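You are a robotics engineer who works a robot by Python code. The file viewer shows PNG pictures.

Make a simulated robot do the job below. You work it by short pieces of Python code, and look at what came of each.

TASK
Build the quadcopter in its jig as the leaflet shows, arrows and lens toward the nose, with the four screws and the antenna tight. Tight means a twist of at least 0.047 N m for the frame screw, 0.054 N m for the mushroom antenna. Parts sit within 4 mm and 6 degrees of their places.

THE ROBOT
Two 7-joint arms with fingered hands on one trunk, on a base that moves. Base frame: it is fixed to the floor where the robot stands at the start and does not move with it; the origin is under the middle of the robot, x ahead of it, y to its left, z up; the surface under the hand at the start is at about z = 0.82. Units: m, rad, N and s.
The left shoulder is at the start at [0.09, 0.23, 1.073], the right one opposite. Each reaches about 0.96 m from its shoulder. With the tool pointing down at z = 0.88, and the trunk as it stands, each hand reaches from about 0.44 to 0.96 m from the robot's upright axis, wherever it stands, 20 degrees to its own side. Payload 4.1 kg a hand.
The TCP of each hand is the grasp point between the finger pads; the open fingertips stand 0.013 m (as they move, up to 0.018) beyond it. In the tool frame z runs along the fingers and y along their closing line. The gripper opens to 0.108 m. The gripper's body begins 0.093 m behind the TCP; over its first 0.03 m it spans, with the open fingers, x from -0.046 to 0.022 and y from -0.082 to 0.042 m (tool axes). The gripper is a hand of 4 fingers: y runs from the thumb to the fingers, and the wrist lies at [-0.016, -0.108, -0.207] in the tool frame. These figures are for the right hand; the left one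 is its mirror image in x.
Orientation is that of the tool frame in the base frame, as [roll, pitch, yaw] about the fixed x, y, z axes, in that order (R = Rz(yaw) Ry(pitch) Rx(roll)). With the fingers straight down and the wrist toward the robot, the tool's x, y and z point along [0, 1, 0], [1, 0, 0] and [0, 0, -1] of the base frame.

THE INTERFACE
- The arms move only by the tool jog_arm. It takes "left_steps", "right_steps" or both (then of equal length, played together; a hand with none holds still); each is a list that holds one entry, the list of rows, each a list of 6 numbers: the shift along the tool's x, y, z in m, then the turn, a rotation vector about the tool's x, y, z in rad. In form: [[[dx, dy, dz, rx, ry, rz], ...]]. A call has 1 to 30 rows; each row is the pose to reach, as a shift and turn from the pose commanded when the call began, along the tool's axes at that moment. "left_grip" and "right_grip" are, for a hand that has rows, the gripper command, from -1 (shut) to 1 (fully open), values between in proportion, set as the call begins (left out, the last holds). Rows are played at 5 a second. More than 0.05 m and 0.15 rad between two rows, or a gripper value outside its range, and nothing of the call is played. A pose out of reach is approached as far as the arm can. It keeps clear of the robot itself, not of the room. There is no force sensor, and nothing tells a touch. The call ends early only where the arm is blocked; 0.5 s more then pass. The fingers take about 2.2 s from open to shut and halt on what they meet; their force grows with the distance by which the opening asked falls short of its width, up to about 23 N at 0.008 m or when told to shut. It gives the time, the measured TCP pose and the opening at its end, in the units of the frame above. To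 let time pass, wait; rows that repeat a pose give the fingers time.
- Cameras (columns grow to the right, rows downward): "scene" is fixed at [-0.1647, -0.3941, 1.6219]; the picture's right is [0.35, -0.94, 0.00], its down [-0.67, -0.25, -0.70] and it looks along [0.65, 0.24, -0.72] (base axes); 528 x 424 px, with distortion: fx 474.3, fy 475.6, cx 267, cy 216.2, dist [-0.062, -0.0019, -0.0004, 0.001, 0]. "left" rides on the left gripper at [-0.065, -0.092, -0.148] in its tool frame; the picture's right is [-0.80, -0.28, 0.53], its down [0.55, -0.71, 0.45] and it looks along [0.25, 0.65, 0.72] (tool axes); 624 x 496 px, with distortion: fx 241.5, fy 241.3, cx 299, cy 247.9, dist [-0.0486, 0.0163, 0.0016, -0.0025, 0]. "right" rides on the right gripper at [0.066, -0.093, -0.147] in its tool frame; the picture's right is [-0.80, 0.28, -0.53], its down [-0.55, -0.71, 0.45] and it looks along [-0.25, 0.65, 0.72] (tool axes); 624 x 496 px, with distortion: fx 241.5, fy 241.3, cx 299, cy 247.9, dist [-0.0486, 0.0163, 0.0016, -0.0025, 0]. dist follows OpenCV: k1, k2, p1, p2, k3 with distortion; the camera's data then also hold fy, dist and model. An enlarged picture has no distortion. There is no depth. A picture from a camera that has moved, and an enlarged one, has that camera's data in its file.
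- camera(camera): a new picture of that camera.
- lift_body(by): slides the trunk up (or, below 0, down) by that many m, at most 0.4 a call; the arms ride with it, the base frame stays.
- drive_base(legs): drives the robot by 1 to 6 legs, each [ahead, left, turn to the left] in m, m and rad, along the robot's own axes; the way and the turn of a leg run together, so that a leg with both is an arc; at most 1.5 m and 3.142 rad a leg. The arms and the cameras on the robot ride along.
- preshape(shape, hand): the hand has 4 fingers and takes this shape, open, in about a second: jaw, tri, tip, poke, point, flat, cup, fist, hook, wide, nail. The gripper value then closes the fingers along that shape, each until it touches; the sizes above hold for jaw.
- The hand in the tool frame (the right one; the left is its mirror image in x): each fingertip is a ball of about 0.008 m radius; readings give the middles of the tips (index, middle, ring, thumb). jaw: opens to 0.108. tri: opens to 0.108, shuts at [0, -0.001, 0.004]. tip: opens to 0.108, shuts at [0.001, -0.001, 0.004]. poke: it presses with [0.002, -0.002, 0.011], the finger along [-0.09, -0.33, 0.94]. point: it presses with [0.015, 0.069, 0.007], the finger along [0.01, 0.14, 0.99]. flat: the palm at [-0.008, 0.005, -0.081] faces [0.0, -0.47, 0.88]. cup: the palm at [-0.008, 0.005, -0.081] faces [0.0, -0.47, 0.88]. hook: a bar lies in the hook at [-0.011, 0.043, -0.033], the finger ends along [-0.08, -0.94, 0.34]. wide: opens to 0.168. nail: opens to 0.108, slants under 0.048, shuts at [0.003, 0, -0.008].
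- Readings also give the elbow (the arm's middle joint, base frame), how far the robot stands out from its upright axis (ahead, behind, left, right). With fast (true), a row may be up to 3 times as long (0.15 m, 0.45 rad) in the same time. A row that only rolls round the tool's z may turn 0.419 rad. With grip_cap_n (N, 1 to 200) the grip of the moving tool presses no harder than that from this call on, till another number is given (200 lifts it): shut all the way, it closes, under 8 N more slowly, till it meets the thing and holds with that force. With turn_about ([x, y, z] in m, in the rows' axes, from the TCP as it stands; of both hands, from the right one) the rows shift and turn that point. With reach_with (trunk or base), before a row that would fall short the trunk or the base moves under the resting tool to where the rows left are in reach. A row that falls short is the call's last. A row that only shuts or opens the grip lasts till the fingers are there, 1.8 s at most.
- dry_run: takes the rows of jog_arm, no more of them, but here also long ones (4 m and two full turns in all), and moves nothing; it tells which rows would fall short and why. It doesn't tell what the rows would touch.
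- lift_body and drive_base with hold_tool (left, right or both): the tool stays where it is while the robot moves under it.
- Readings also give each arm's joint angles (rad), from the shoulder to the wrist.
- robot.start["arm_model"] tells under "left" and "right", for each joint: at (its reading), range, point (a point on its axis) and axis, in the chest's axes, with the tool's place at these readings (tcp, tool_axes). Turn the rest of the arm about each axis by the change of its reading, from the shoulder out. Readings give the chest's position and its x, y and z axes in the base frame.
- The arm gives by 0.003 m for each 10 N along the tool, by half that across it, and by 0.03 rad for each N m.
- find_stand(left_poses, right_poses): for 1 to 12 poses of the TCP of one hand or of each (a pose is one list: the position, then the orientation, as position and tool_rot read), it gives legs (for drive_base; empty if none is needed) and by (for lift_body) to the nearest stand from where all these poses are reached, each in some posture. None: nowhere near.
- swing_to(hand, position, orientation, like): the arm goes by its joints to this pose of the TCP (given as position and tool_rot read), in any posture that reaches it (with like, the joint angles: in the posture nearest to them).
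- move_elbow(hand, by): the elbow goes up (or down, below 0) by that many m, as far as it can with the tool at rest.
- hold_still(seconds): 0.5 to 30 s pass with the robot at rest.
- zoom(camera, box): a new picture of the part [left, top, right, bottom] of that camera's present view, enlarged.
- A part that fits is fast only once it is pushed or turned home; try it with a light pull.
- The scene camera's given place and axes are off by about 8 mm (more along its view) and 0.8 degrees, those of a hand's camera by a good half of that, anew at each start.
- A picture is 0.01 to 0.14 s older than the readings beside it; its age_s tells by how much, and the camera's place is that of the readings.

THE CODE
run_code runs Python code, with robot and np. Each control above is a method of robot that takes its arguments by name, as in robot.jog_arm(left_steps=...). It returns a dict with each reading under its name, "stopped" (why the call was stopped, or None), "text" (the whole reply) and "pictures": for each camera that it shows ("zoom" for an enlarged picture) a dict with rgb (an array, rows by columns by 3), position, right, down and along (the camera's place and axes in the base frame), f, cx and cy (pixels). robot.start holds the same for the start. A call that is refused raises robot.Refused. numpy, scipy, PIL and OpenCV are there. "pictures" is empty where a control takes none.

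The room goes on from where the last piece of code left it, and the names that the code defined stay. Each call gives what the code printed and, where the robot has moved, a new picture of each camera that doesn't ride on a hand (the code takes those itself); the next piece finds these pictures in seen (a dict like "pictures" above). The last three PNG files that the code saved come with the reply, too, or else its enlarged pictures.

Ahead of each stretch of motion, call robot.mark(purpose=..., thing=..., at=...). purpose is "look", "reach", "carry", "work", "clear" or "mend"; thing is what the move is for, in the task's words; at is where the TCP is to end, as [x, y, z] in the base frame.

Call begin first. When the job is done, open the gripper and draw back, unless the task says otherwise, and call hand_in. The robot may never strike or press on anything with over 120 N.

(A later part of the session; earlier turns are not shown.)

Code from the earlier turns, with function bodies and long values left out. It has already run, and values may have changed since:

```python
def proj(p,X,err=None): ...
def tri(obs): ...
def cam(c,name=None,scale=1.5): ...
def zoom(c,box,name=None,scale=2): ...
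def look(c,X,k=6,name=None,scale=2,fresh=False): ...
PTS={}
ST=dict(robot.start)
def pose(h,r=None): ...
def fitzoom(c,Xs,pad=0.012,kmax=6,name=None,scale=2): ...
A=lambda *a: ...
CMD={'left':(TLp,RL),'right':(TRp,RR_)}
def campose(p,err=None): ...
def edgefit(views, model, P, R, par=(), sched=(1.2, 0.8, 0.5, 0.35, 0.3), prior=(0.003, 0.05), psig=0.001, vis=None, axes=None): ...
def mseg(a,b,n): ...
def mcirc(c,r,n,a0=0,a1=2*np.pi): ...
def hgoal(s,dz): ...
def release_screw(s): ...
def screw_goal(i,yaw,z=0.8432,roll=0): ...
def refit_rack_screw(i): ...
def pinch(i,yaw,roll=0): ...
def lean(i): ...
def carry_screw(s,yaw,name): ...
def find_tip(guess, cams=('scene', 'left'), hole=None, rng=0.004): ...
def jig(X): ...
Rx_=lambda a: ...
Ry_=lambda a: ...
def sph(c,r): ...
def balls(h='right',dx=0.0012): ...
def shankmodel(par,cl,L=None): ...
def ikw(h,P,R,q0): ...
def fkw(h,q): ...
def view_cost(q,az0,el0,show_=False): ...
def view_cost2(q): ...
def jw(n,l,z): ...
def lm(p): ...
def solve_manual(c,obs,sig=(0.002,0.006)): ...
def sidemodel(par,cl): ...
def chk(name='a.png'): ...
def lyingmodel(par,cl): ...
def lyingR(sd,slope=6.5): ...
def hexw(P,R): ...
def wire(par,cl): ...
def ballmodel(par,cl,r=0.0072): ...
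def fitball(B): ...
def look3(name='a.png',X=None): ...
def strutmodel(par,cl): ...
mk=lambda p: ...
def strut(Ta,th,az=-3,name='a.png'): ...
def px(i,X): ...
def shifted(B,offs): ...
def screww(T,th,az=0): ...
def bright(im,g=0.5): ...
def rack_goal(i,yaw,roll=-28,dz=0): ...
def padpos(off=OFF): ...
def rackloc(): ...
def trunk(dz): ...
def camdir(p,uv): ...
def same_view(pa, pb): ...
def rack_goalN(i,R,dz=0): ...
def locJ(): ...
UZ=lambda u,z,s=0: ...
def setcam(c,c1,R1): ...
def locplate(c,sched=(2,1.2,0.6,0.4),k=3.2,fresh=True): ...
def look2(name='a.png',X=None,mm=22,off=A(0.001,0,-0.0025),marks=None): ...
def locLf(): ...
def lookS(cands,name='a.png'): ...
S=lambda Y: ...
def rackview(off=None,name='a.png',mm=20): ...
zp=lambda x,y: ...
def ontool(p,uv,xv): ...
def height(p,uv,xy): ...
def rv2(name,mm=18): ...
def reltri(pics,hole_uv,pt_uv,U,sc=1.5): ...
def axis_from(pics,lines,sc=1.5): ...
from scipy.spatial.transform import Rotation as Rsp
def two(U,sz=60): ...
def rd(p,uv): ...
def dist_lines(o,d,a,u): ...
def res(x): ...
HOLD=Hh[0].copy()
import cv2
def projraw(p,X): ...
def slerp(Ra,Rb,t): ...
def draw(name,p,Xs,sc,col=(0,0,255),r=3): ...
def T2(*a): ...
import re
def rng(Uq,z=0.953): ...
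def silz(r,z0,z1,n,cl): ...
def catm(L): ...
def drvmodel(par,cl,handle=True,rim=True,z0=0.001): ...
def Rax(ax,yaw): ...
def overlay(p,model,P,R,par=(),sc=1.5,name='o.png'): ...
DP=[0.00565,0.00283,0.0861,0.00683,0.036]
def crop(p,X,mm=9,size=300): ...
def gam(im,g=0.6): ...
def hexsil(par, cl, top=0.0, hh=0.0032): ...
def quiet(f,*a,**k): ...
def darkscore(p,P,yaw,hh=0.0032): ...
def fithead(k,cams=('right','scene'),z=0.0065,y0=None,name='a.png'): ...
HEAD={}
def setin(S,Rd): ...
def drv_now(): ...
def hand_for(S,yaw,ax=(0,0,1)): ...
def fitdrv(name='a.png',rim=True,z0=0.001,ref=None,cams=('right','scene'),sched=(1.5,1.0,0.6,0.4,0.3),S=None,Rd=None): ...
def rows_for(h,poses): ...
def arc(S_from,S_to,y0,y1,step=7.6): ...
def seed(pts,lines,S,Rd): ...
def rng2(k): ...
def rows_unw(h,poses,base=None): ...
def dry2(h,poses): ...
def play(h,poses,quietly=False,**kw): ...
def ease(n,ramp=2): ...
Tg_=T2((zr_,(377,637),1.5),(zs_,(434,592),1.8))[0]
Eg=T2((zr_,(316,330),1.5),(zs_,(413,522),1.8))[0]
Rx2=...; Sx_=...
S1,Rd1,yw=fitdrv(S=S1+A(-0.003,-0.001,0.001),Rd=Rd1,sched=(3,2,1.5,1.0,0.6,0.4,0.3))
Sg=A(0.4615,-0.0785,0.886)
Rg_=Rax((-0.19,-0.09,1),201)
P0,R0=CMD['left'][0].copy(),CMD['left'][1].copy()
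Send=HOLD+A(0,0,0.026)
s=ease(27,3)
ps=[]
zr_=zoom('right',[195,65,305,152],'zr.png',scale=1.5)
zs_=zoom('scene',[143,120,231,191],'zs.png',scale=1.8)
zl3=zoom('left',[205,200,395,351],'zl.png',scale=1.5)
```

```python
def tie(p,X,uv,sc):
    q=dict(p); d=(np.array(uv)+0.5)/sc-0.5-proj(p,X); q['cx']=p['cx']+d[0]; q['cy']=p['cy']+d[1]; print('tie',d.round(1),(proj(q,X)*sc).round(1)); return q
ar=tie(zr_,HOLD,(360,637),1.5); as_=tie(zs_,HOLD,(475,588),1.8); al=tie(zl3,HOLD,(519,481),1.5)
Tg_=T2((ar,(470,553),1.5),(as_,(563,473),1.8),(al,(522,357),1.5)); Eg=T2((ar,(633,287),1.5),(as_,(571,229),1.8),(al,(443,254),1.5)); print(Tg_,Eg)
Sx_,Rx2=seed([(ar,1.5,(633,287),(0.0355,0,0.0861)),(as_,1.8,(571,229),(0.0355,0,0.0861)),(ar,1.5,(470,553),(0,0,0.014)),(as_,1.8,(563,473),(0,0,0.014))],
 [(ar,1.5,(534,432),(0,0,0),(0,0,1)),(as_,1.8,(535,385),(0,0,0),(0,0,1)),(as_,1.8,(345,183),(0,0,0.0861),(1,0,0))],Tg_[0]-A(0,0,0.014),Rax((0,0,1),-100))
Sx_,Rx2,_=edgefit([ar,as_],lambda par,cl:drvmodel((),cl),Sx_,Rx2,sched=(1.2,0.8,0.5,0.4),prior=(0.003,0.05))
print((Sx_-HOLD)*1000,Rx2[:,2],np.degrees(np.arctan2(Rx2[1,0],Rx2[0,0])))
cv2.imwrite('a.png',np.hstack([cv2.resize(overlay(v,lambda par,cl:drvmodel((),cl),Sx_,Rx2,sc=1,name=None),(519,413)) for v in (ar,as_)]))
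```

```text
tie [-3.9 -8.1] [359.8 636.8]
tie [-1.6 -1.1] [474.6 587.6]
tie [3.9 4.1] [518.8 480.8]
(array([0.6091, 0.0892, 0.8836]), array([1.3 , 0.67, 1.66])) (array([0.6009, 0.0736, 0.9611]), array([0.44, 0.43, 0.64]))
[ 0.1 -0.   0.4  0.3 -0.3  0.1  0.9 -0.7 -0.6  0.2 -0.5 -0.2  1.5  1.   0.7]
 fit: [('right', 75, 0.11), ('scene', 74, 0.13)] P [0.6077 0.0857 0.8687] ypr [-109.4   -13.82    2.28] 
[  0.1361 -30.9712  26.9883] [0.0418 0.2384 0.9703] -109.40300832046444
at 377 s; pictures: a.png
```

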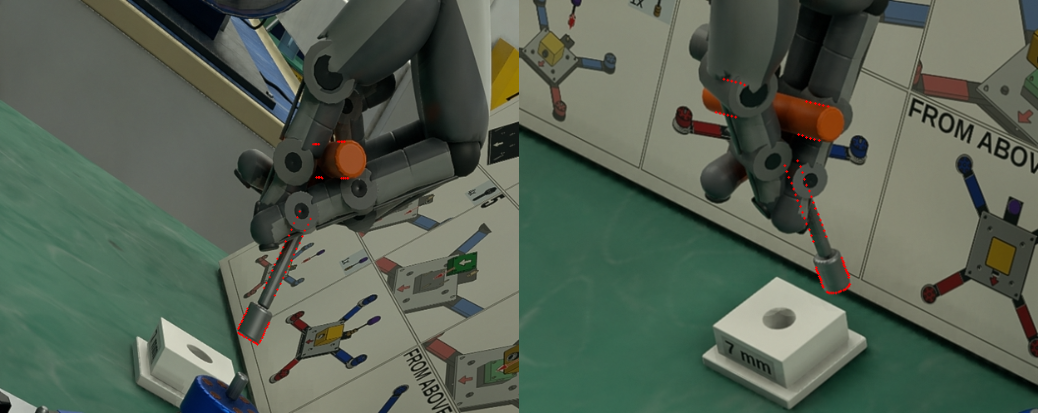

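```python
setin(Sx_,Rx2)
S_,Rd_=drv_now(); ps=[]
for t in ease(7,2):
    ps.append(hand_for(S_+(HOLD+A(0,0,0.006)-S_)*A(t,t,t**1.5),-109.4+5*t,Rd_[:,2]*(1-t)+A(0,0,1)*t))
print(dry2('left',ps))
play('left',ps)
OFFR=proj(ar,HOLD)-proj(zr_,HOLD); OFFS=proj(as_,HOLD)-proj(zs_,HOLD)
def holdviews(sched=(3,2,1.2,0.8,0.5,0.4),S=None,Rd=None,fit=True):
    global zr_,zs_,zl3
    cam('right'); quiet(locplate,'right'); zr_=zoom('right',[195,65,305,152]); zs_=zoom('scene',[143,120,231,191])
    vs=[]
    for p,o in ((zr_,OFFR),(zs_,OFFS)):
        q=dict(p); q['cx']=p['cx']+o[0]; q['cy']=p['cy']+o[1]; vs.append(q)
    if S is None: S,Rd=drv_now()
    m=lambda par,cl:drvmodel((),cl)
    if fit: S,Rd,_=edgefit(vs,m,S,Rd,sched=sched,prior=(0.004,0.08))
    print('mouth-hole',(S-HOLD)*1000,'tilt',np.degrees(Rd[:2,2]),'yaw',np.degrees(np.arctan2(Rd[1,0],Rd[0,0])))
    for v,n in zip(vs,('zr.png','zs.png')): overlay(v,m,S,Rd,sc=1.5,name=n)
    zl3=zoom('left',[205,200,395,351],'zl.png',scale=1.5)
    return S,Rd,vs
Sx_,Rx2,vs=holdviews()
```

```text
every row is in reach
 t 378.8 err [-0.2  1.1  2.7] [-0.1 -0.2 -0.4] w 0.0001 q [ 1.58  1.1  -1.86  1.34 -1.55  1.08 -2.52] [[-0.0117, 0.008, 0.0059], [0.0111, -0.0104, -0.0022], [0.0271, -0.0041, -0.0705], [-0.0041, 0.0066, 0.0001]]
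 fit: [('right', 77, 0.16), ('scene', 71, 0.11)] P [0.607  0.1163 0.8486] ypr [-103.42    0.39   -0.46] 
mouth-hole [-0.6305 -0.3497  6.9107] tilt [ 0.3606 -0.4857] yaw -103.42327013656558
at 379 s; pictures: scene, zr.png, zs.png, zl.png
```

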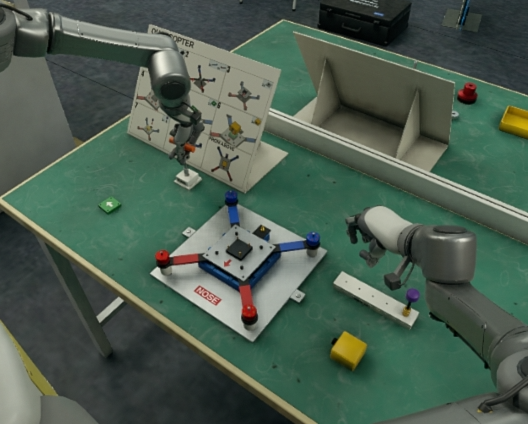

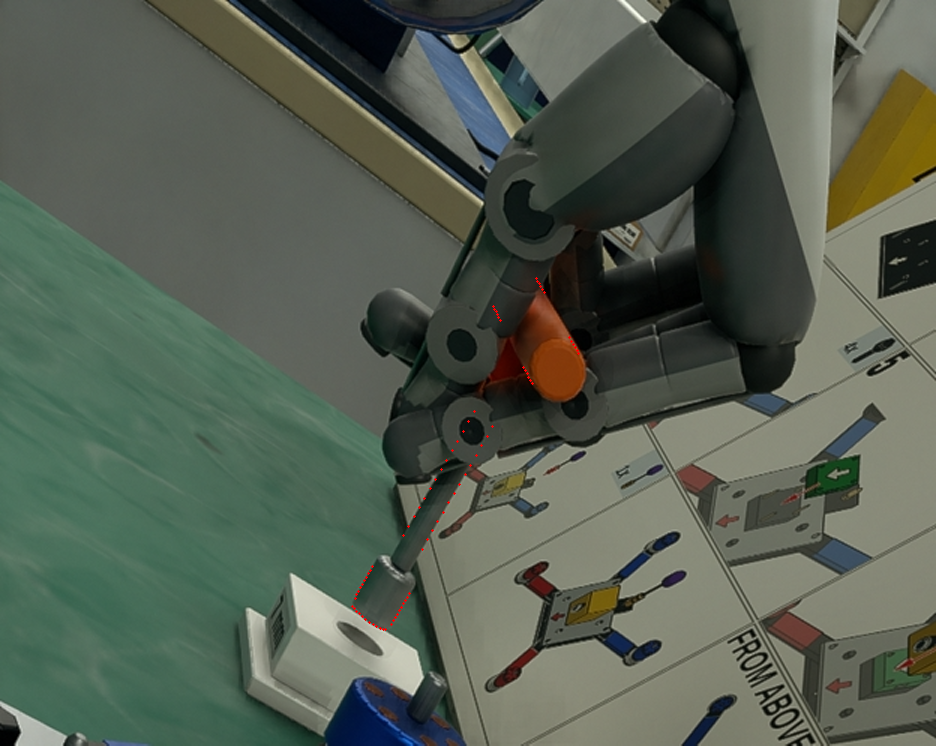

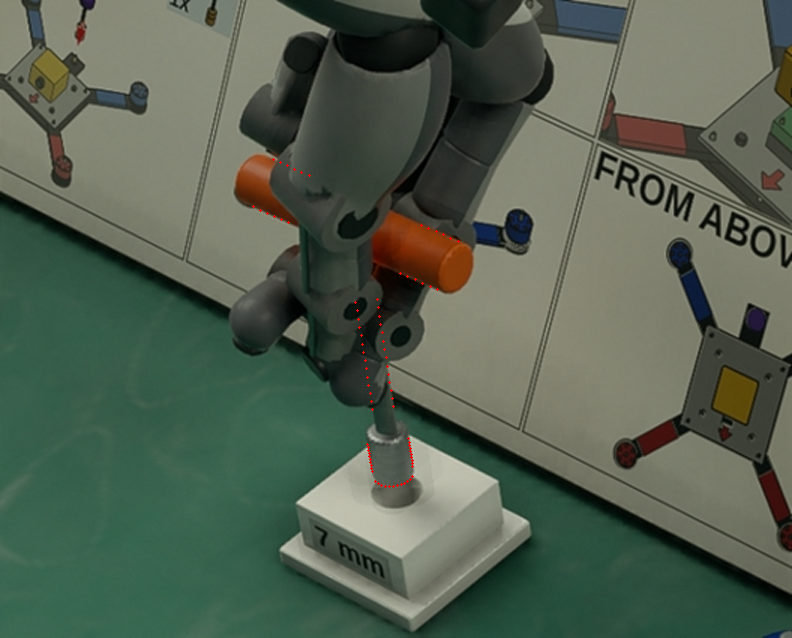

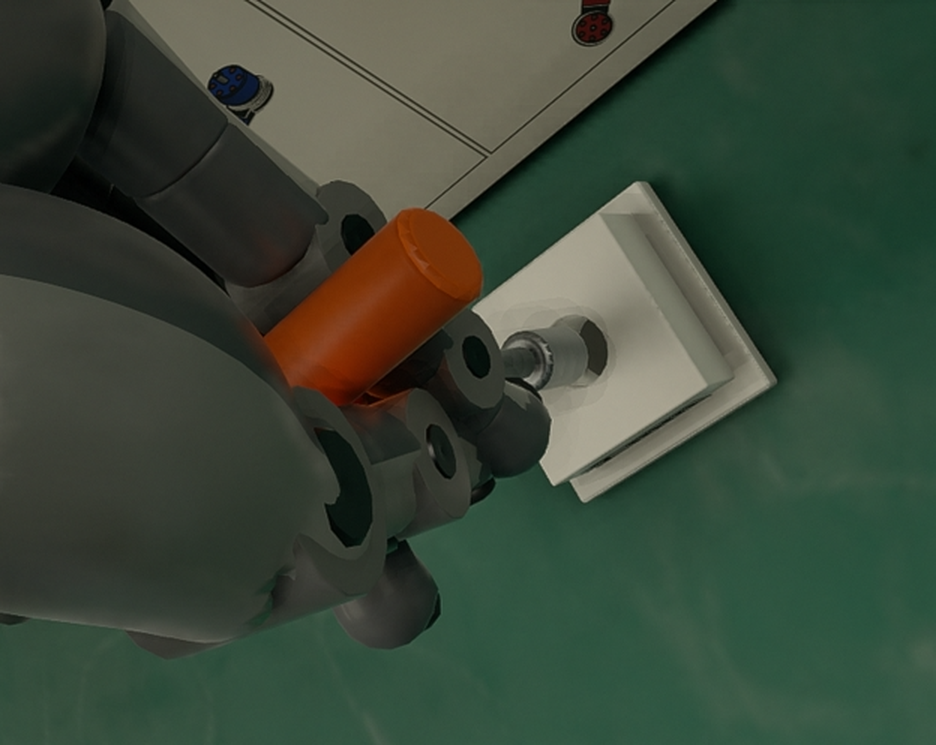

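```python
setin(Sx_,Rx2)
Pm,Rm=pose('left'); Rr=Rm.T@Rx2; print('H',Rm.T@(Sx_+Rx2[:,2]*0.0861-Pm)*1000,'axis',Rr[:,2],'x',Rr[:,0])
print('angle to j7',np.degrees(np.arccos(Rr[:,2]@A(0.002,-0.606,-0.795))))
def rng3(k,y_start=-104):
    Uq=PTS[k]+A(0,0,0.004); res=[]
    for seq in (range(y_start,281,15),range(y_start,-221,-8)):
        seq=list(seq)
        t=dry2('left',[hand_for(Uq,y) for y in seq])
        m=re.search(r'row (\d+)',t)
        res.append((seq[int(m.group(1))-2] if m else seq[-1], re.sub(r'^[^(]*','',t)[:70] if m else 'all'))
    return res
for k in ('uTL','uTR','uNR','uNL'): print(k,rng3(k))
chest=np.array(ST['chest position'])
q=np.array(ST['left_joint angles']); Uq=PTS['uTL']+A(0,0,0.004)
for y in range(-104,231,30):
    P,R=hand_for(Uq,y); r=ikw('left',P,R,q); q=np.array(r[0]); print(y,q.round(2),r[1])
```

```text
H [  2.1712   5.8013 -35.9046] axis [ 0.212  -0.3949 -0.8939] x [-0.9762 -0.0429 -0.2126]
angle to j7 18.11905417031563
uTL [(196, '(row 22: joint 6, 7 at its end (1 is at the shoulder); short by 0.002 '), (-168, '(row 10: joint 7 at its end (1 is at the shoulder); short by 0.004 m a')]
uTR [(196, '(row 22: joint 6, 7 at its end (1 is at the shoulder); short by 0.003 '), (-168, '(row 10: joint 7 at its end (1 is at the shoulder); short by 0.003 m a')]
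uNR [(181, '(row 21: joint 6, 7 at its end (1 is at the shoulder); short by 0.002 '), (-176, '(row 11: joint 7 at its end (1 is at the shoulder); short by 0.001 m a')]
uNL [(196, '(row 22: joint 6, 7 at its end (1 is at the shoulder); short by 0.005 '), (-176, '(row 11: joint 7 at its end (1 is at the shoulder); short by 0.003 m a')]
-104 [ 1.72  0.76 -1.8   1.6  -1.61  1.26 -1.93] 1.7850429863328666e-05
-74 [ 1.72  0.71 -1.8   1.51 -1.5   1.37 -1.5 ] 9.42994235410884e-06
-44 [ 1.7   0.69 -1.82  1.42 -1.35  1.44 -1.09] 9.139267691976614e-06
-14 [ 1.68  0.69 -1.82  1.36 -1.21  1.46 -0.67] 8.616438635755573e-06
16 [ 1.64  0.73 -1.81  1.34 -1.09  1.42 -0.23] 8.083422765306433e-06
46 [ 1.6   0.78 -1.78  1.38 -1.02  1.32  0.24] 9.063796999504841e-06
76 [ 1.57  0.84 -1.75  1.44 -1.01  1.17  0.73] 1.2072280329103164e-05
106 [ 1.57  0.89 -1.74  1.53 -1.08  1.    1.29] 1.6842494783652115e-05
136 [ 1.6   0.92 -1.76  1.61 -1.23  0.87  1.92] 2.61111390136904e-05
166 [ 1.66  0.91 -1.79  1.66 -1.44  0.84  2.64] 4.561865043143338e-05
196 [ 2.11  0.63 -2.53  1.69 -0.92  0.39  2.96] 0.010470014043834885
226 [ 2.03  0.67 -2.53  1.53 -0.59  0.54  2.96] 0.0895873811486373
at 379 s; pictures: scene
```

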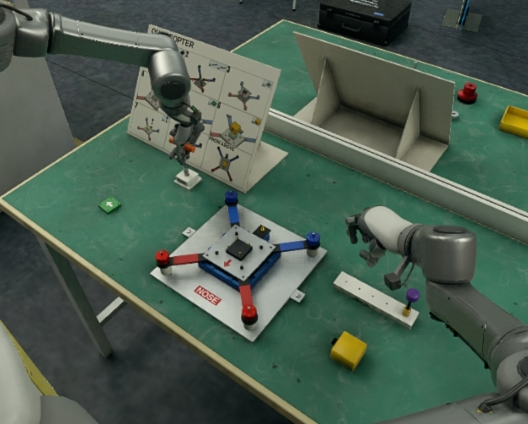

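```python
ZL0=zl3
U=PTS['uTL'].copy(); HT=U+A(-0.0003,-0.0001,0.0064)
S_,Rd_=drv_now(); y0=np.degrees(np.arctan2(Rd_[1,0],Rd_[0,0]))
Send=HT+A(0,0,0.003); ps=[]
for t in ease(19,2):
    u=np.clip((t-0.08)/0.80,0,1); u=u*u*(3-2*u)
    up=min(1,t/0.4); dn=np.clip((t-0.68)/0.32,0,1); dn=dn*dn*(3-2*dn)
    Sp=S_+(Send-S_)*u; Sp[2]=S_[2]+(0.916-S_[2])*up*(2-up)+(Send[2]-0.916)*dn
    ps.append(hand_for(Sp,y0+(116.4-y0)*t))
print(dry2('left',ps))
robot.mark(purpose='work',thing='tail-left screw',at=[float(v) for v in ps[-1][0]])
play('left',ps,fast=True)
S0,Rd,yw=fitdrv(sched=(3,2,1.5,1.0,0.6,0.4,0.3))
zl3=zoom('left',[205,200,395,351],'zl.png',scale=1.5)
```

```text
every row is in reach
 t 383.1 err [ 2.1 -1.8  1.3] [ 0.5 -0.  -0.3] w 0.0001 q [ 1.78  0.89 -2.06  1.6  -0.87  0.77  1.37] [[-0.0121, 0.0066, 0.0055], [0.0105, -0.011, -0.0021], [0.0271, -0.0041, -0.0705], [-0.0041, 0.0066, 0.0001]]
fit: [('right', 51, 0.34), ('scene', 68, 0.2)] | mouth-hole [-1.68 -4.27 11.59] tilt [-1.8  1. ] handle yaw 111.5 | in hand: H [  2.5   8.9 -41.5] ax [ 10.7 -22.2] twist -6.4
at 383 s; pictures: scene, a.png, zl.png
```

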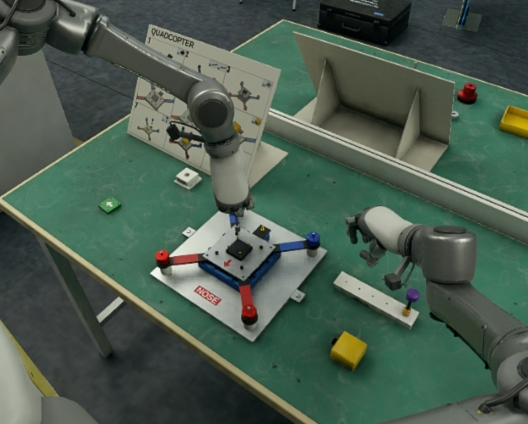

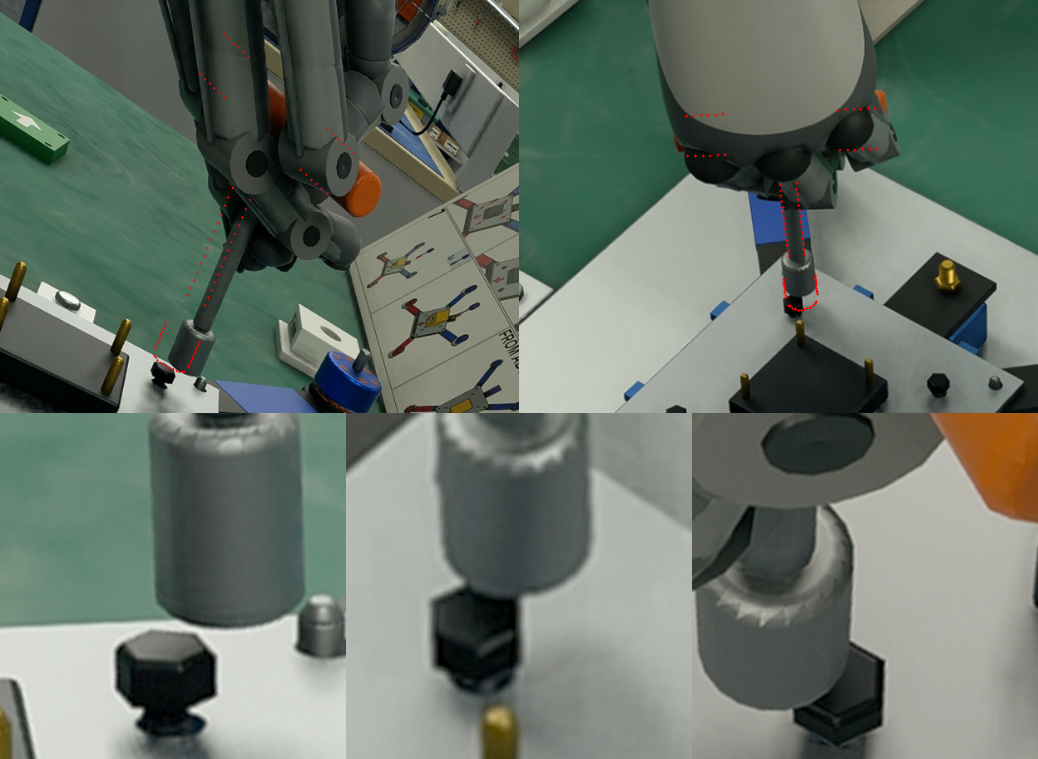

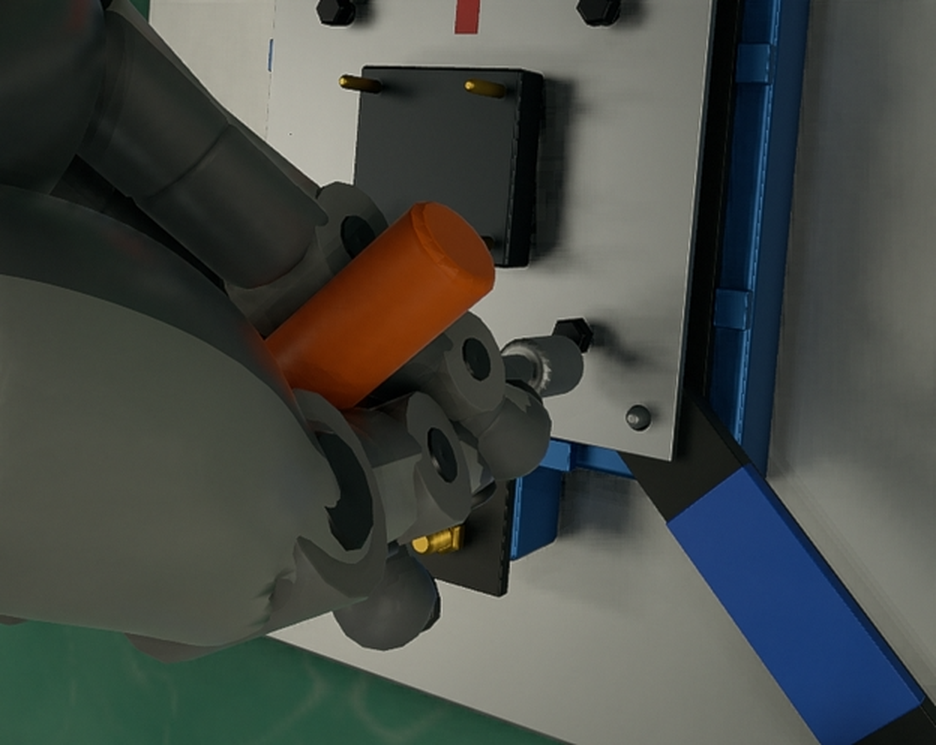

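```python
from scipy import ndimage as ndi
def sockmodel(par,cl,top=0.036,rim=True):
    rs,rh=DP[:2]; a=np.arctan2(cl[1],cl[0])
    o=silz(rs,0.0012,0.0125,12,cl)+(silz(rh,0.021,top,8,cl) if top>0.022 else [])
    if rim: o.append(mcirc(A(0,0,0.0005),rs-0.0002,14,a-1.25,a+1.25))
    return catm(o)
def hmodel(par,cl):
    H,r=DP[2],DP[3]; o=[]
    cy,cz=cl[1],cl[2]-H; aa=np.arctan2(cz,cy); b=np.arccos(r/np.hypot(cy,cz))
    for s in (1,-1):
        y,z=r*np.cos(aa+s*b),H+r*np.sin(aa+s*b); o.append(mseg(A(0.010,y,z),A(0.033,y,z),14))
    t=np.linspace(aa+np.pi-1.2,aa+np.pi+1.2,10)
    return catm(o)
def search2d(p,model,S,Rd,rng=0.008,cap=0.12):
    c=campose(p)[0]; M,T=model((),Rd.T@(c-S)); X=M@Rd.T+S; uv=proj(p,X); t=proj(p,X+T@Rd.T*1e-4)-uv; t/=np.linalg.norm(t,axis=1)[:,None]; n=np.c_[-t[:,1],t[:,0]]
    k=p['f']/np.linalg.norm(S-c); L=ndi.gaussian_filter(np.log(p['rgb'].astype(np.float32)+12),(1.3,1.3,0))
    gy,gx=np.gradient(L,axis=(0,1)); r=int(rng*k); s=np.arange(-r,r+1); DX,DY=np.meshgrid(s,s); sc=np.zeros(DX.shape)
    for (u,v),(nx,ny) in zip(uv,n):
        mx=(DX+u).astype(np.float32); my=(DY+v).astype(np.float32)
        a=cv2.remap(gx,mx,my,cv2.INTER_LINEAR); b=cv2.remap(gy,mx,my,cv2.INTER_LINEAR)
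        g=np.sqrt(((a*nx+b*ny)**2).mean(2)); h=np.sqrt(((-a*ny+b*nx)**2).mean(2)); sc+=np.tanh(np.maximum(g-0.7*h,0)/0.03)
    sc=sc/len(uv)-0.08*(DX**2+DY**2)/r**2; i=np.unravel_index(np.argmax(sc),sc.shape)
    return np.array([DX[i],DY[i]],float),sc[i]
def shiftp(p,d): q=dict(p); q['cx']=p['cx']+d[0]; q['cy']=p['cy']+d[1]; return q
LAST={}
def meas(name='a.png',rng=0.008,rim=True,verbose=True):
    S,Rd=drv_now(); cam('right'); quiet(locplate,'right'); X=S+Rd[:,2]*0.012
    vs=[look(c,X,6) for c in ('right','scene')]
    m=lambda par,cl: sockmodel(par,cl,rim=rim)
    ds=[search2d(p,m,S,Rd,rng) for p in vs]
    Sn,e=tri([(p,proj(p,S)+d) for p,(d,_) in zip(vs,ds)])
    (S1,R1,_),s=quiet(edgefit,vs,m,Sn,Rd,sched=(0.7,0.5,0.35,0.3),prior=(0.002,0.03))
    # handle yaw from the hand's own camera
    cam('left'); pl=fitzoom('left',np.array([S1,S1+R1[:,2]*0.0861+R1[:,0]*0.04,S1+R1[:,2]*0.0861]),pad=0.012)
    d,scl=search2d(pl,hmodel,S1,R1,0.006); pl2=shiftp(pl,d); best=[]
    for dy in np.arange(-24,25,2.):
        Ry=R1@Rsp.from_euler('z',dy,degrees=True).as_matrix(); dd,s_=search2d(pl2,hmodel,S1,Ry,0.006) if dy%4==0 else (None,-1)
        best.append((s_,dy,dd))
    s_,dy,dd=max(best,key=lambda b:b[0]); R2=R1@Rsp.from_euler('z',dy,degrees=True).as_matrix(); pl2=shiftp(pl2,dd)
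    # refine the turn about the shaft only
    c=campose(pl2)[0]; L=ndi.gaussian_filter(np.log(pl2['rgb'].astype(np.float32)+12),(1.2,1.2,0)); gy,gx=np.gradient(L,axis=(0,1)); G=np.sqrt((gx**2+gy**2).mean(2)); best=(-1,0,0)
    for a in np.arange(-4,4.1,0.5):
        Ry=R2@Rsp.from_euler('z',a,degrees=True).as_matrix(); M,T=hmodel((),Ry.T@(c-S1)); uv=proj(pl2,M@Ry.T+S1); t=uv[13]-uv[0]; t/=np.linalg.norm(t); n=np.array([-t[1],t[0]])
        tot=0
        for sl in (slice(0,14),slice(14,28)):
            o=np.arange(-10,10.1,0.5); q=(uv[sl][None]+o[:,None,None]*n).astype(np.float32); tot+=np.tanh(cv2.remap(G,q[...,0],q[...,1],cv2.INTER_LINEAR)/0.15).mean(1).max()
        if tot>best[0]: best=(tot,a)
    R2=R2@Rsp.from_euler('z',best[1],degrees=True).as_matrix()
    yw=np.degrees(np.arctan2(R2[1,0],R2[0,0])); Pm,Rm=pose('left'); Rr=Rm.T@R2
    if verbose: print('score %.2f %.2f %.2f gap %.1f'%(ds[0][1],ds[1][1],s_,e[0]*1000),'| mouth-hole',np.round((S1-U)*1000,2),'tilt',np.round(np.degrees(R2[:2,2]),1),'yaw %.1f (pred %.1f)'%(yw,np.degrees(np.arctan2(Rd[1,0],Rd[0,0]))),'| in hand mouth',np.round(Rm.T@(S1-Pm)*1000,1),'x',Rr[:,0].round(3))
    LAST.update(S=S1,R=R2,yaw=yw,score=(ds[0][1],ds[1][1],s_),gap=e[0],vs=vs,pl=pl2)
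    if name:
        X=S1+A(0,0,0.002); r=[gam(crop(p,X,13,346),0.7) for p in vs]+[gam(crop(look('left',X,6),X,13,346),0.7)]
        top=[cv2.resize(overlay(v,mm_,S1,R2,sc=1,name=None),(346,275)) for v,mm_ in ((vs[0],m),(vs[1],m),(pl2,hmodel))]
        cv2.imwrite(name,np.vstack([np.hstack(top),np.hstack(r)]))
    return S1,R2,yw
S0,Rd,yw=meas()
```

```text
score 0.90 0.91 1.00 gap 0.5 | mouth-hole [ 4.31 -1.2   9.98] tilt [-2.3  0.5] yaw 116.4 (pred 116.4) | in hand mouth [-14.3  36.7  40.4] x [-0.981 -0.033 -0.192]
at 383 s; pictures: a.png
```

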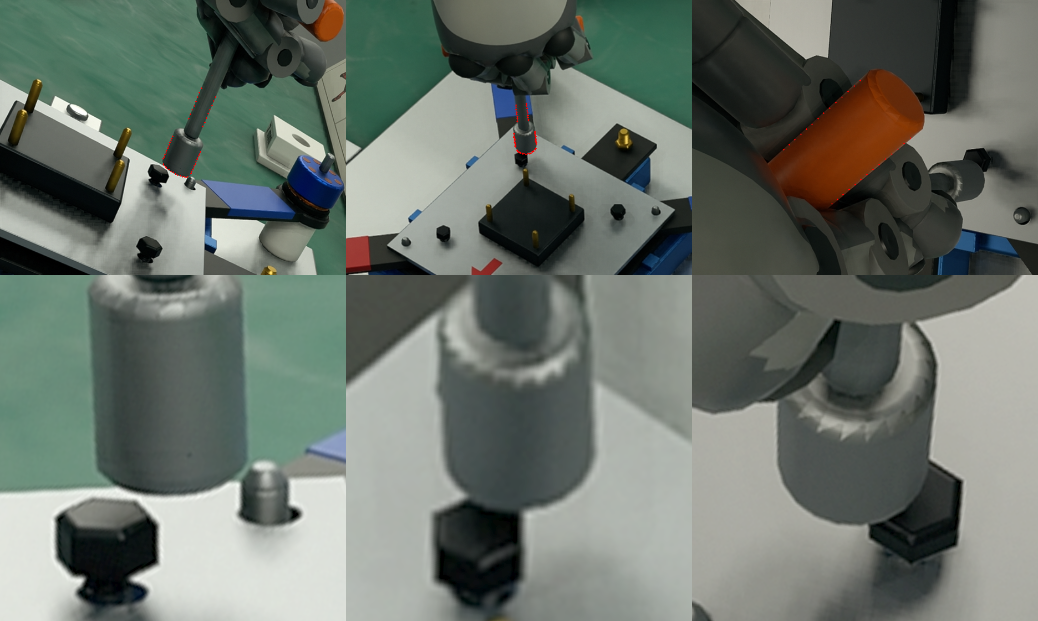

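```python
setin(S0,Rd)
HC={k:HEAD[k][0]-PTS[k] for k in HEAD}
def centre(k,ztop,yaw,clear=0.0012,n=3):
    S_,Rd_=drv_now(); y0=np.degrees(np.arctan2(Rd_[1,0],Rd_[0,0])); y0+=360*round((yaw-y0)/360)
    Tg=PTS[k]+A(-0.0003,-0.0001,ztop+clear)
    play('left',[hand_for(S_+(Tg-S_)*t,y0+(yaw-y0)*t,Rd_[:,2]*(1-t)+A(0,0,1)*t) for t in np.arange(1,n+1)/n])
centre('uTL',0.0064,116.4)
S0,Rd,yw=meas(rng=0.004)
```

```text
t 384.9 err [ 2.5  1.5 -0.2] [ 0.4 -0.2 -0.2] w 0.0001 q [ 1.76  0.88 -2.05  1.58 -0.84  0.81  1.35] [[-0.0087, 0.0099, 0.0059], [0.0113, -0.0095, -0.0016], [0.0271, -0.0041, -0.0705], [-0.0025, 0.0035, 0.0008]]
score 0.70 0.48 0.97 gap 1.2 | mouth-hole [3.66 1.26 3.76] tilt [-2.3 -0.6] yaw 119.4 (pred 116.4) | in hand mouth [-11.4  35.6  44.3] x [-0.98   0.021 -0.199]
at 385 s; pictures: scene, a.png
```

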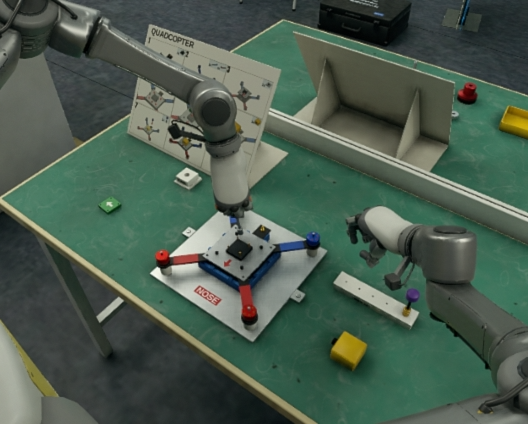

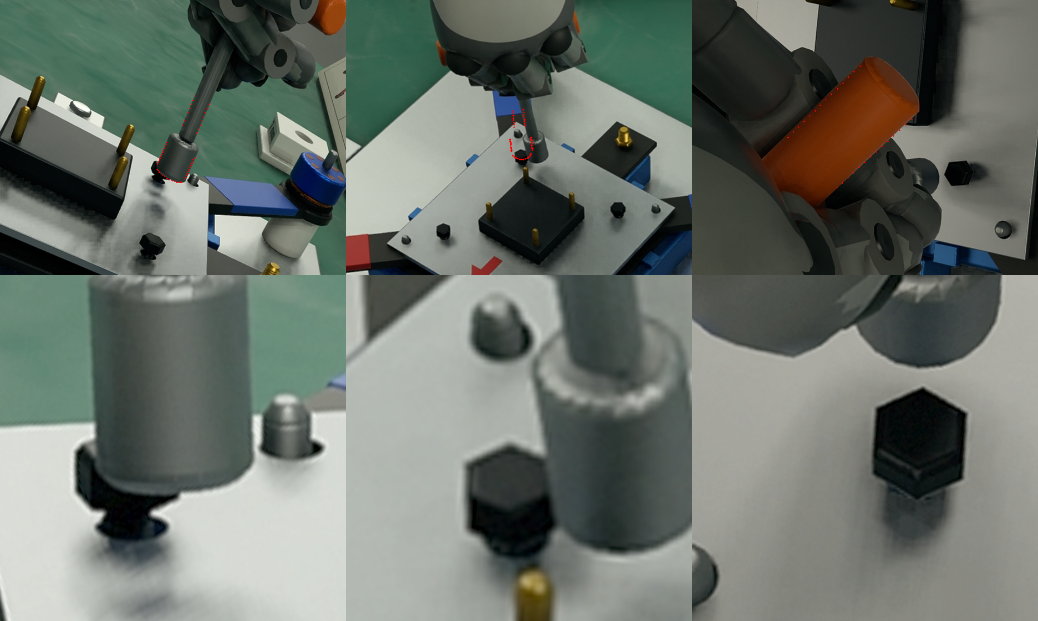

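```python
P,R=CMD['left'][0].copy(),CMD['left'][1].copy()
robot.mark(purpose='mend',thing='7 mm nut driver',at=[float(v) for v in P+A(0,0,0.008)])
play('left',[(P+A(0,0,0.002*i),R) for i in (1,2,3,4)],left_grip=-1,grip_cap_n=4)
S0,Rd,yw=meas(rng=0.014)
zl3=zoom('left',[205,200,395,351],'zl.png',scale=1.5)
```

```text
t 386.2 err [1.5 0.9 2. ] [ 0.4 -0.2 -0.2] w 0.0001 q [ 1.79  0.89 -2.06  1.59 -0.82  0.81  1.34] [[-0.0119, 0.0054, 0.0066], [0.0096, -0.0063, 0.0008], [0.0271, -0.006, -0.0692], [-0.0027, 0.0029, 0.0009]]
score 0.99 0.84 0.99 gap 0.3 | mouth-hole [-3.93 -2.03 15.81] tilt [1.8 2. ] yaw 117.9 (pred 116.4) | in hand mouth [-11.3  41.4  39.8] x [-0.983 -0.    -0.183]
at 386 s; pictures: scene, a.png, zl.png
```

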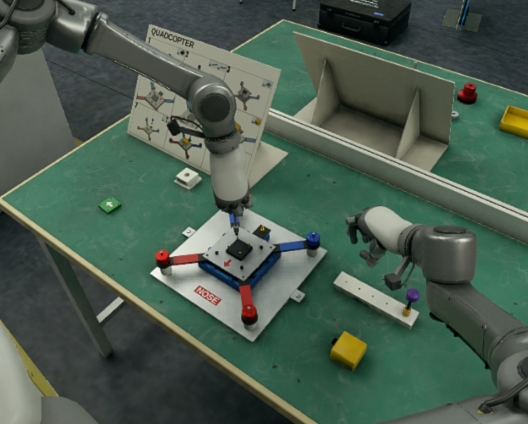

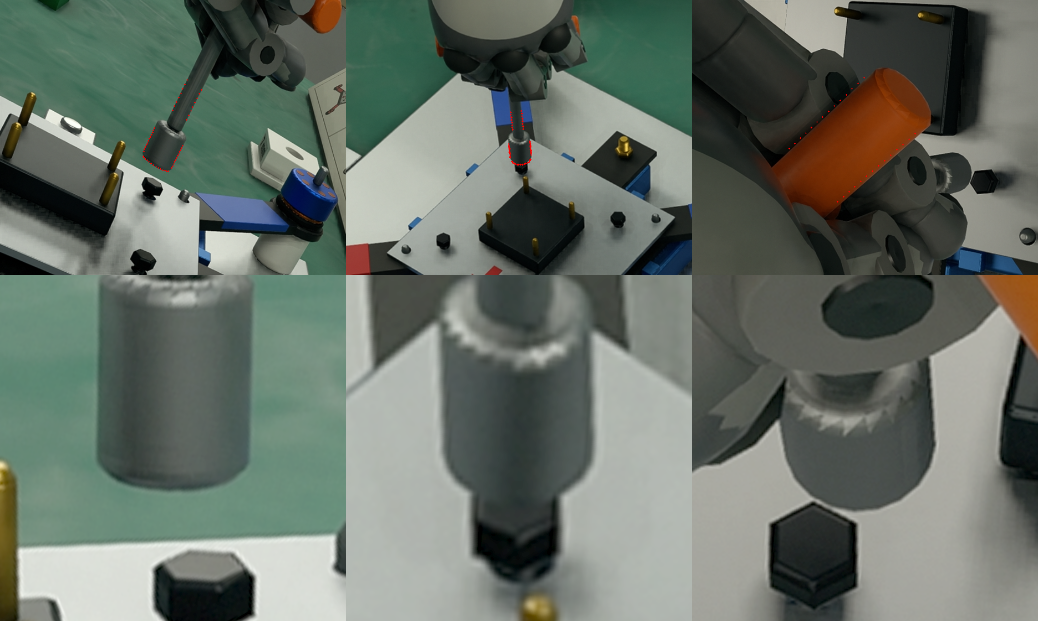

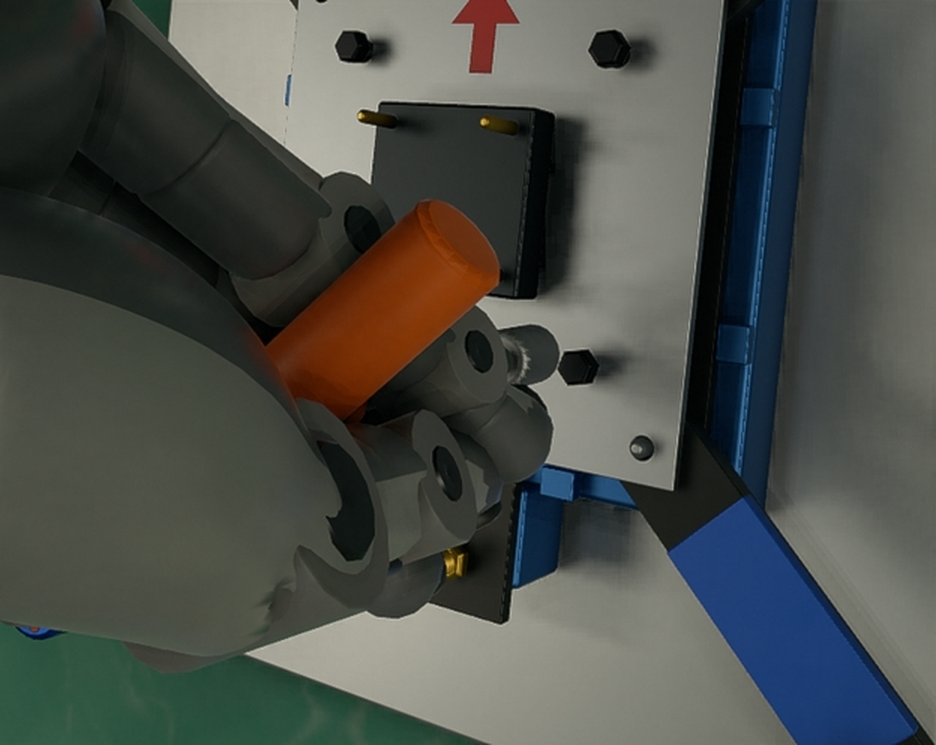

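```python
setin(S0,Rd)
robot.mark(purpose='work',thing='tail-left screw',at=[float(v) for v in hand_for(HT,116.4)[0]])
centre('uTL',0.0064,116.4,clear=0.002,n=4)
S0,Rd,yw=meas(rng=0.010)
```

```text
t 387.5 err [2.1 0.4 1.1] [ 0.1 -0.1 -0.1] w 0.0001 q [ 1.8   0.86 -2.08  1.58 -0.85  0.81  1.35] [[-0.0119, 0.0088, 0.0063], [0.0097, -0.0014, 0.0015], [0.0266, -0.0081, -0.0623], [-0.0027, 0.0029, 0.0009]]
score 0.66 0.87 0.54 gap 0.2 | mouth-hole [-9.1  -5.23  5.64] tilt [0.8 1.5] yaw 116.9 (pred 116.4) | in hand mouth [-10.7  51.6  37.3] x [-0.985  0.017 -0.173]
at 388 s; pictures: scene, a.png
```

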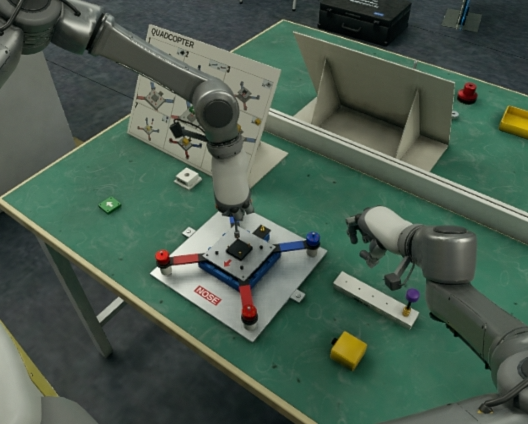

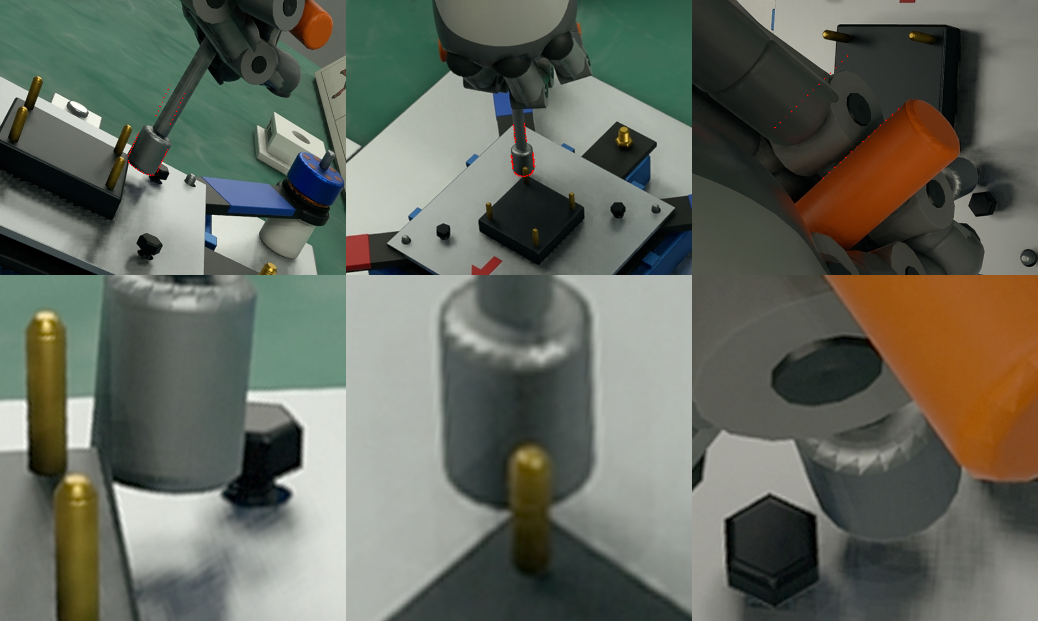

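```python
setin(S0,Rd)
S_,Rd_=drv_now(); y0=116.9
Send=HOLD+A(-0.006,0,0.035); ps=[]
for t in ease(22,2):
    u=np.clip((t-0.14)/0.76,0,1); u=u*u*(3-2*u)
    up=min(1,t/0.24); dn=np.clip((t-0.68)/0.32,0,1); dn=dn*dn*(3-2*dn)
    Sp=S_+(Send-S_)*u; Sp[2]=S_[2]+(0.925-S_[2])*up*(2-up)+(Send[2]-0.925)*dn
    ps.append(hand_for(Sp,y0+(-100-y0)*t,Rd_[:,2]*(1-t)+A(0,0,1)*t))
print(dry2('left',ps))
robot.mark(purpose='mend',thing='7 mm nut driver',at=[float(v) for v in ps[-1][0]])
play('left',ps,fast=True)
Sx_,Rx2,vs=holdviews(fit=False)
```

```text
every row is in reach
 t 392.5 err [2.1 0.3 1.2] [-0.1 -0.2 -0.2] w 0.0001 q [ 1.58  1.17 -1.79  1.37 -1.49  1.14 -2.56] [[-0.0121, 0.0066, 0.0052], [0.0101, -0.0031, 0.0018], [0.0263, -0.0053, -0.0667], [-0.003, 0.0021, 0.0011]]
mouth-hole [-6.  0. 35.] tilt [-0.  0.] yaw -99.9999999999872
at 393 s; pictures: scene, zr.png, zs.png, zl.png
```

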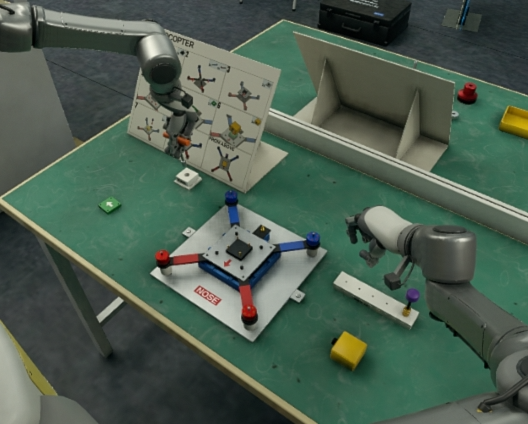

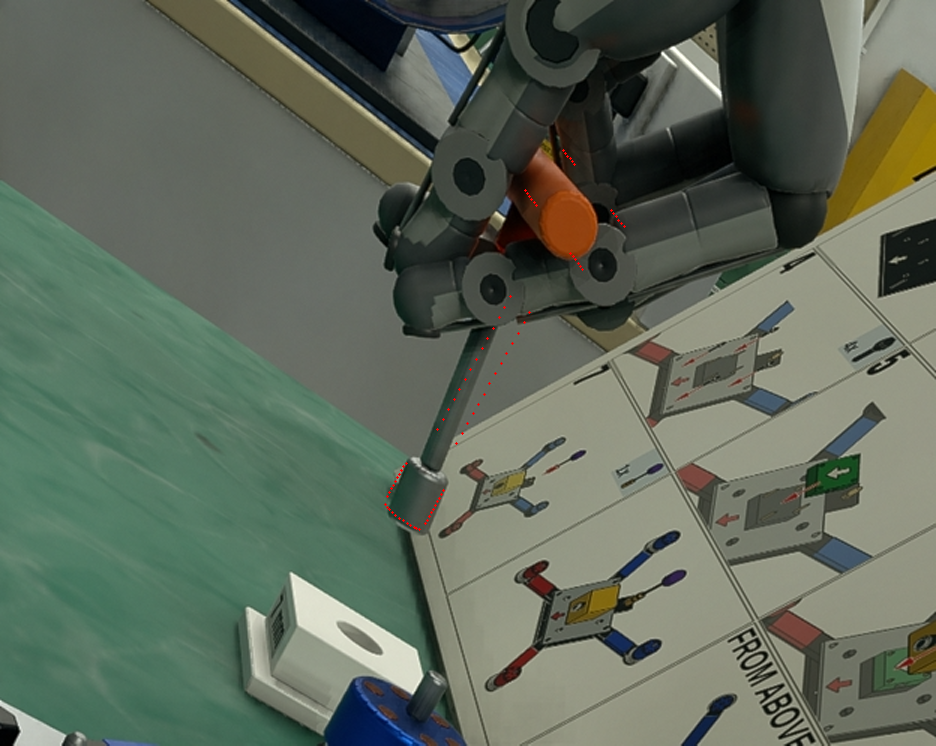

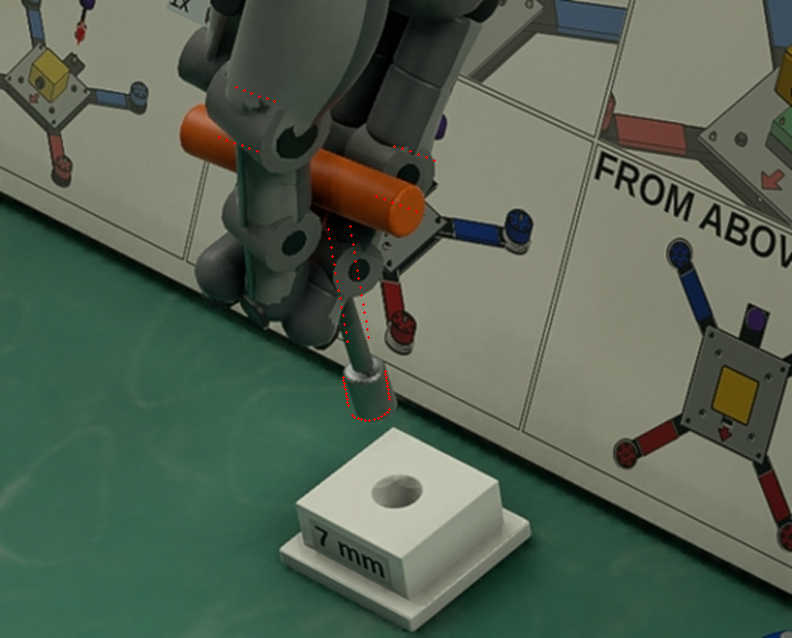

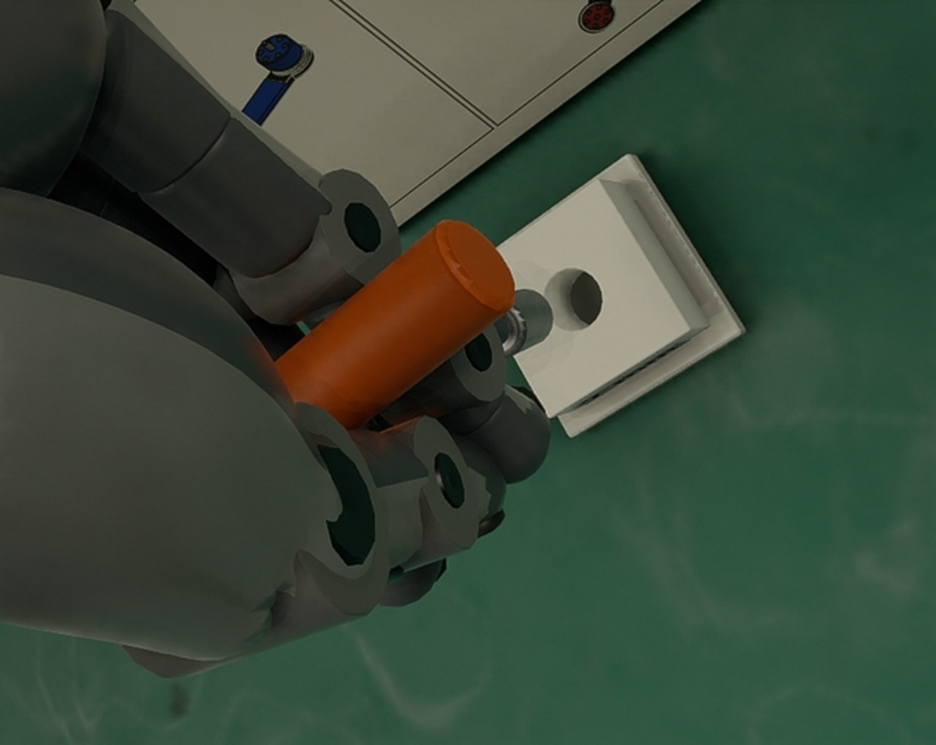

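```python
ar,as_=vs
Sx_,Rx2=seed([(ar,1.5,(569,225),(0.0355,0,0.0861)),(as_,1.5,(406,210),(0.0355,0,0.0861)),(ar,1.5,(429,466),(0,0,0.014)),(as_,1.5,(364,373),(0,0,0.014))],
 [(ar,1.5,(480,335),(0,0,0),(0,0,1)),(as_,1.5,(349,305),(0,0,0),(0,0,1)),(as_,1.5,(195,128),(0,0,0.0861),(1,0,0))],*drv_now())
Sx_,Rx2,_=edgefit(vs,lambda par,cl:drvmodel((),cl),Sx_,Rx2,sched=(1.2,0.8,0.5,0.4),prior=(0.003,0.05))
print((Sx_-HOLD)*1000,np.degrees(Rx2[:2,2]))
setin(Sx_,Rx2); S_,Rd_=drv_now(); y0=np.degrees(np.arctan2(Rd_[1,0],Rd_[0,0]))
play('left',[hand_for(S_+(HOLD+A(0,0,0.004)-S_)*A(t,t,t**1.3),y0+(-100-y0)*t,Rd_[:,2]*(1-t)+A(0,0,1)*t) for t in ease(6,2)])
Sx_,Rx2,vs=holdviews()
```

```text
[-0.2  0.2  0.6  0.2 -0.5 -0.2 -0.1 -0.1 -0.9  0.6 -0.3  0.5 -0.   1.1  0.2]
 fit: [('right', 74, 0.1), ('scene', 77, 0.06)] P [0.6029 0.1155 0.8759] ypr [-102.38   -1.32    6.86] 
[-4.7384 -1.1667 34.2537] [-6.4049  2.7444]
 t 394.2 err [1.2 0.  1.5] [-0.1 -0.3 -0.2] w 0.0001 q [ 1.52  1.06 -1.79  1.18 -1.41  1.22 -2.65] [[-0.0121, 0.0066, 0.0052], [0.0101, -0.0031, 0.0018], [0.0263, -0.0053, -0.0667], [-0.003, 0.0021, 0.0011]]
 fit: [('right', 73, 0.1), ('scene', 81, 0.09)] P [0.6071 0.1169 0.8453] ypr [-100.89   -0.86   -0.12] 
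mouth-hole [-0.5     0.2197  3.6026] tilt [0.2766 0.8204] yaw -100.88874749680907
at 394 s; pictures: scene, zr.png, zs.png, zl.png
```

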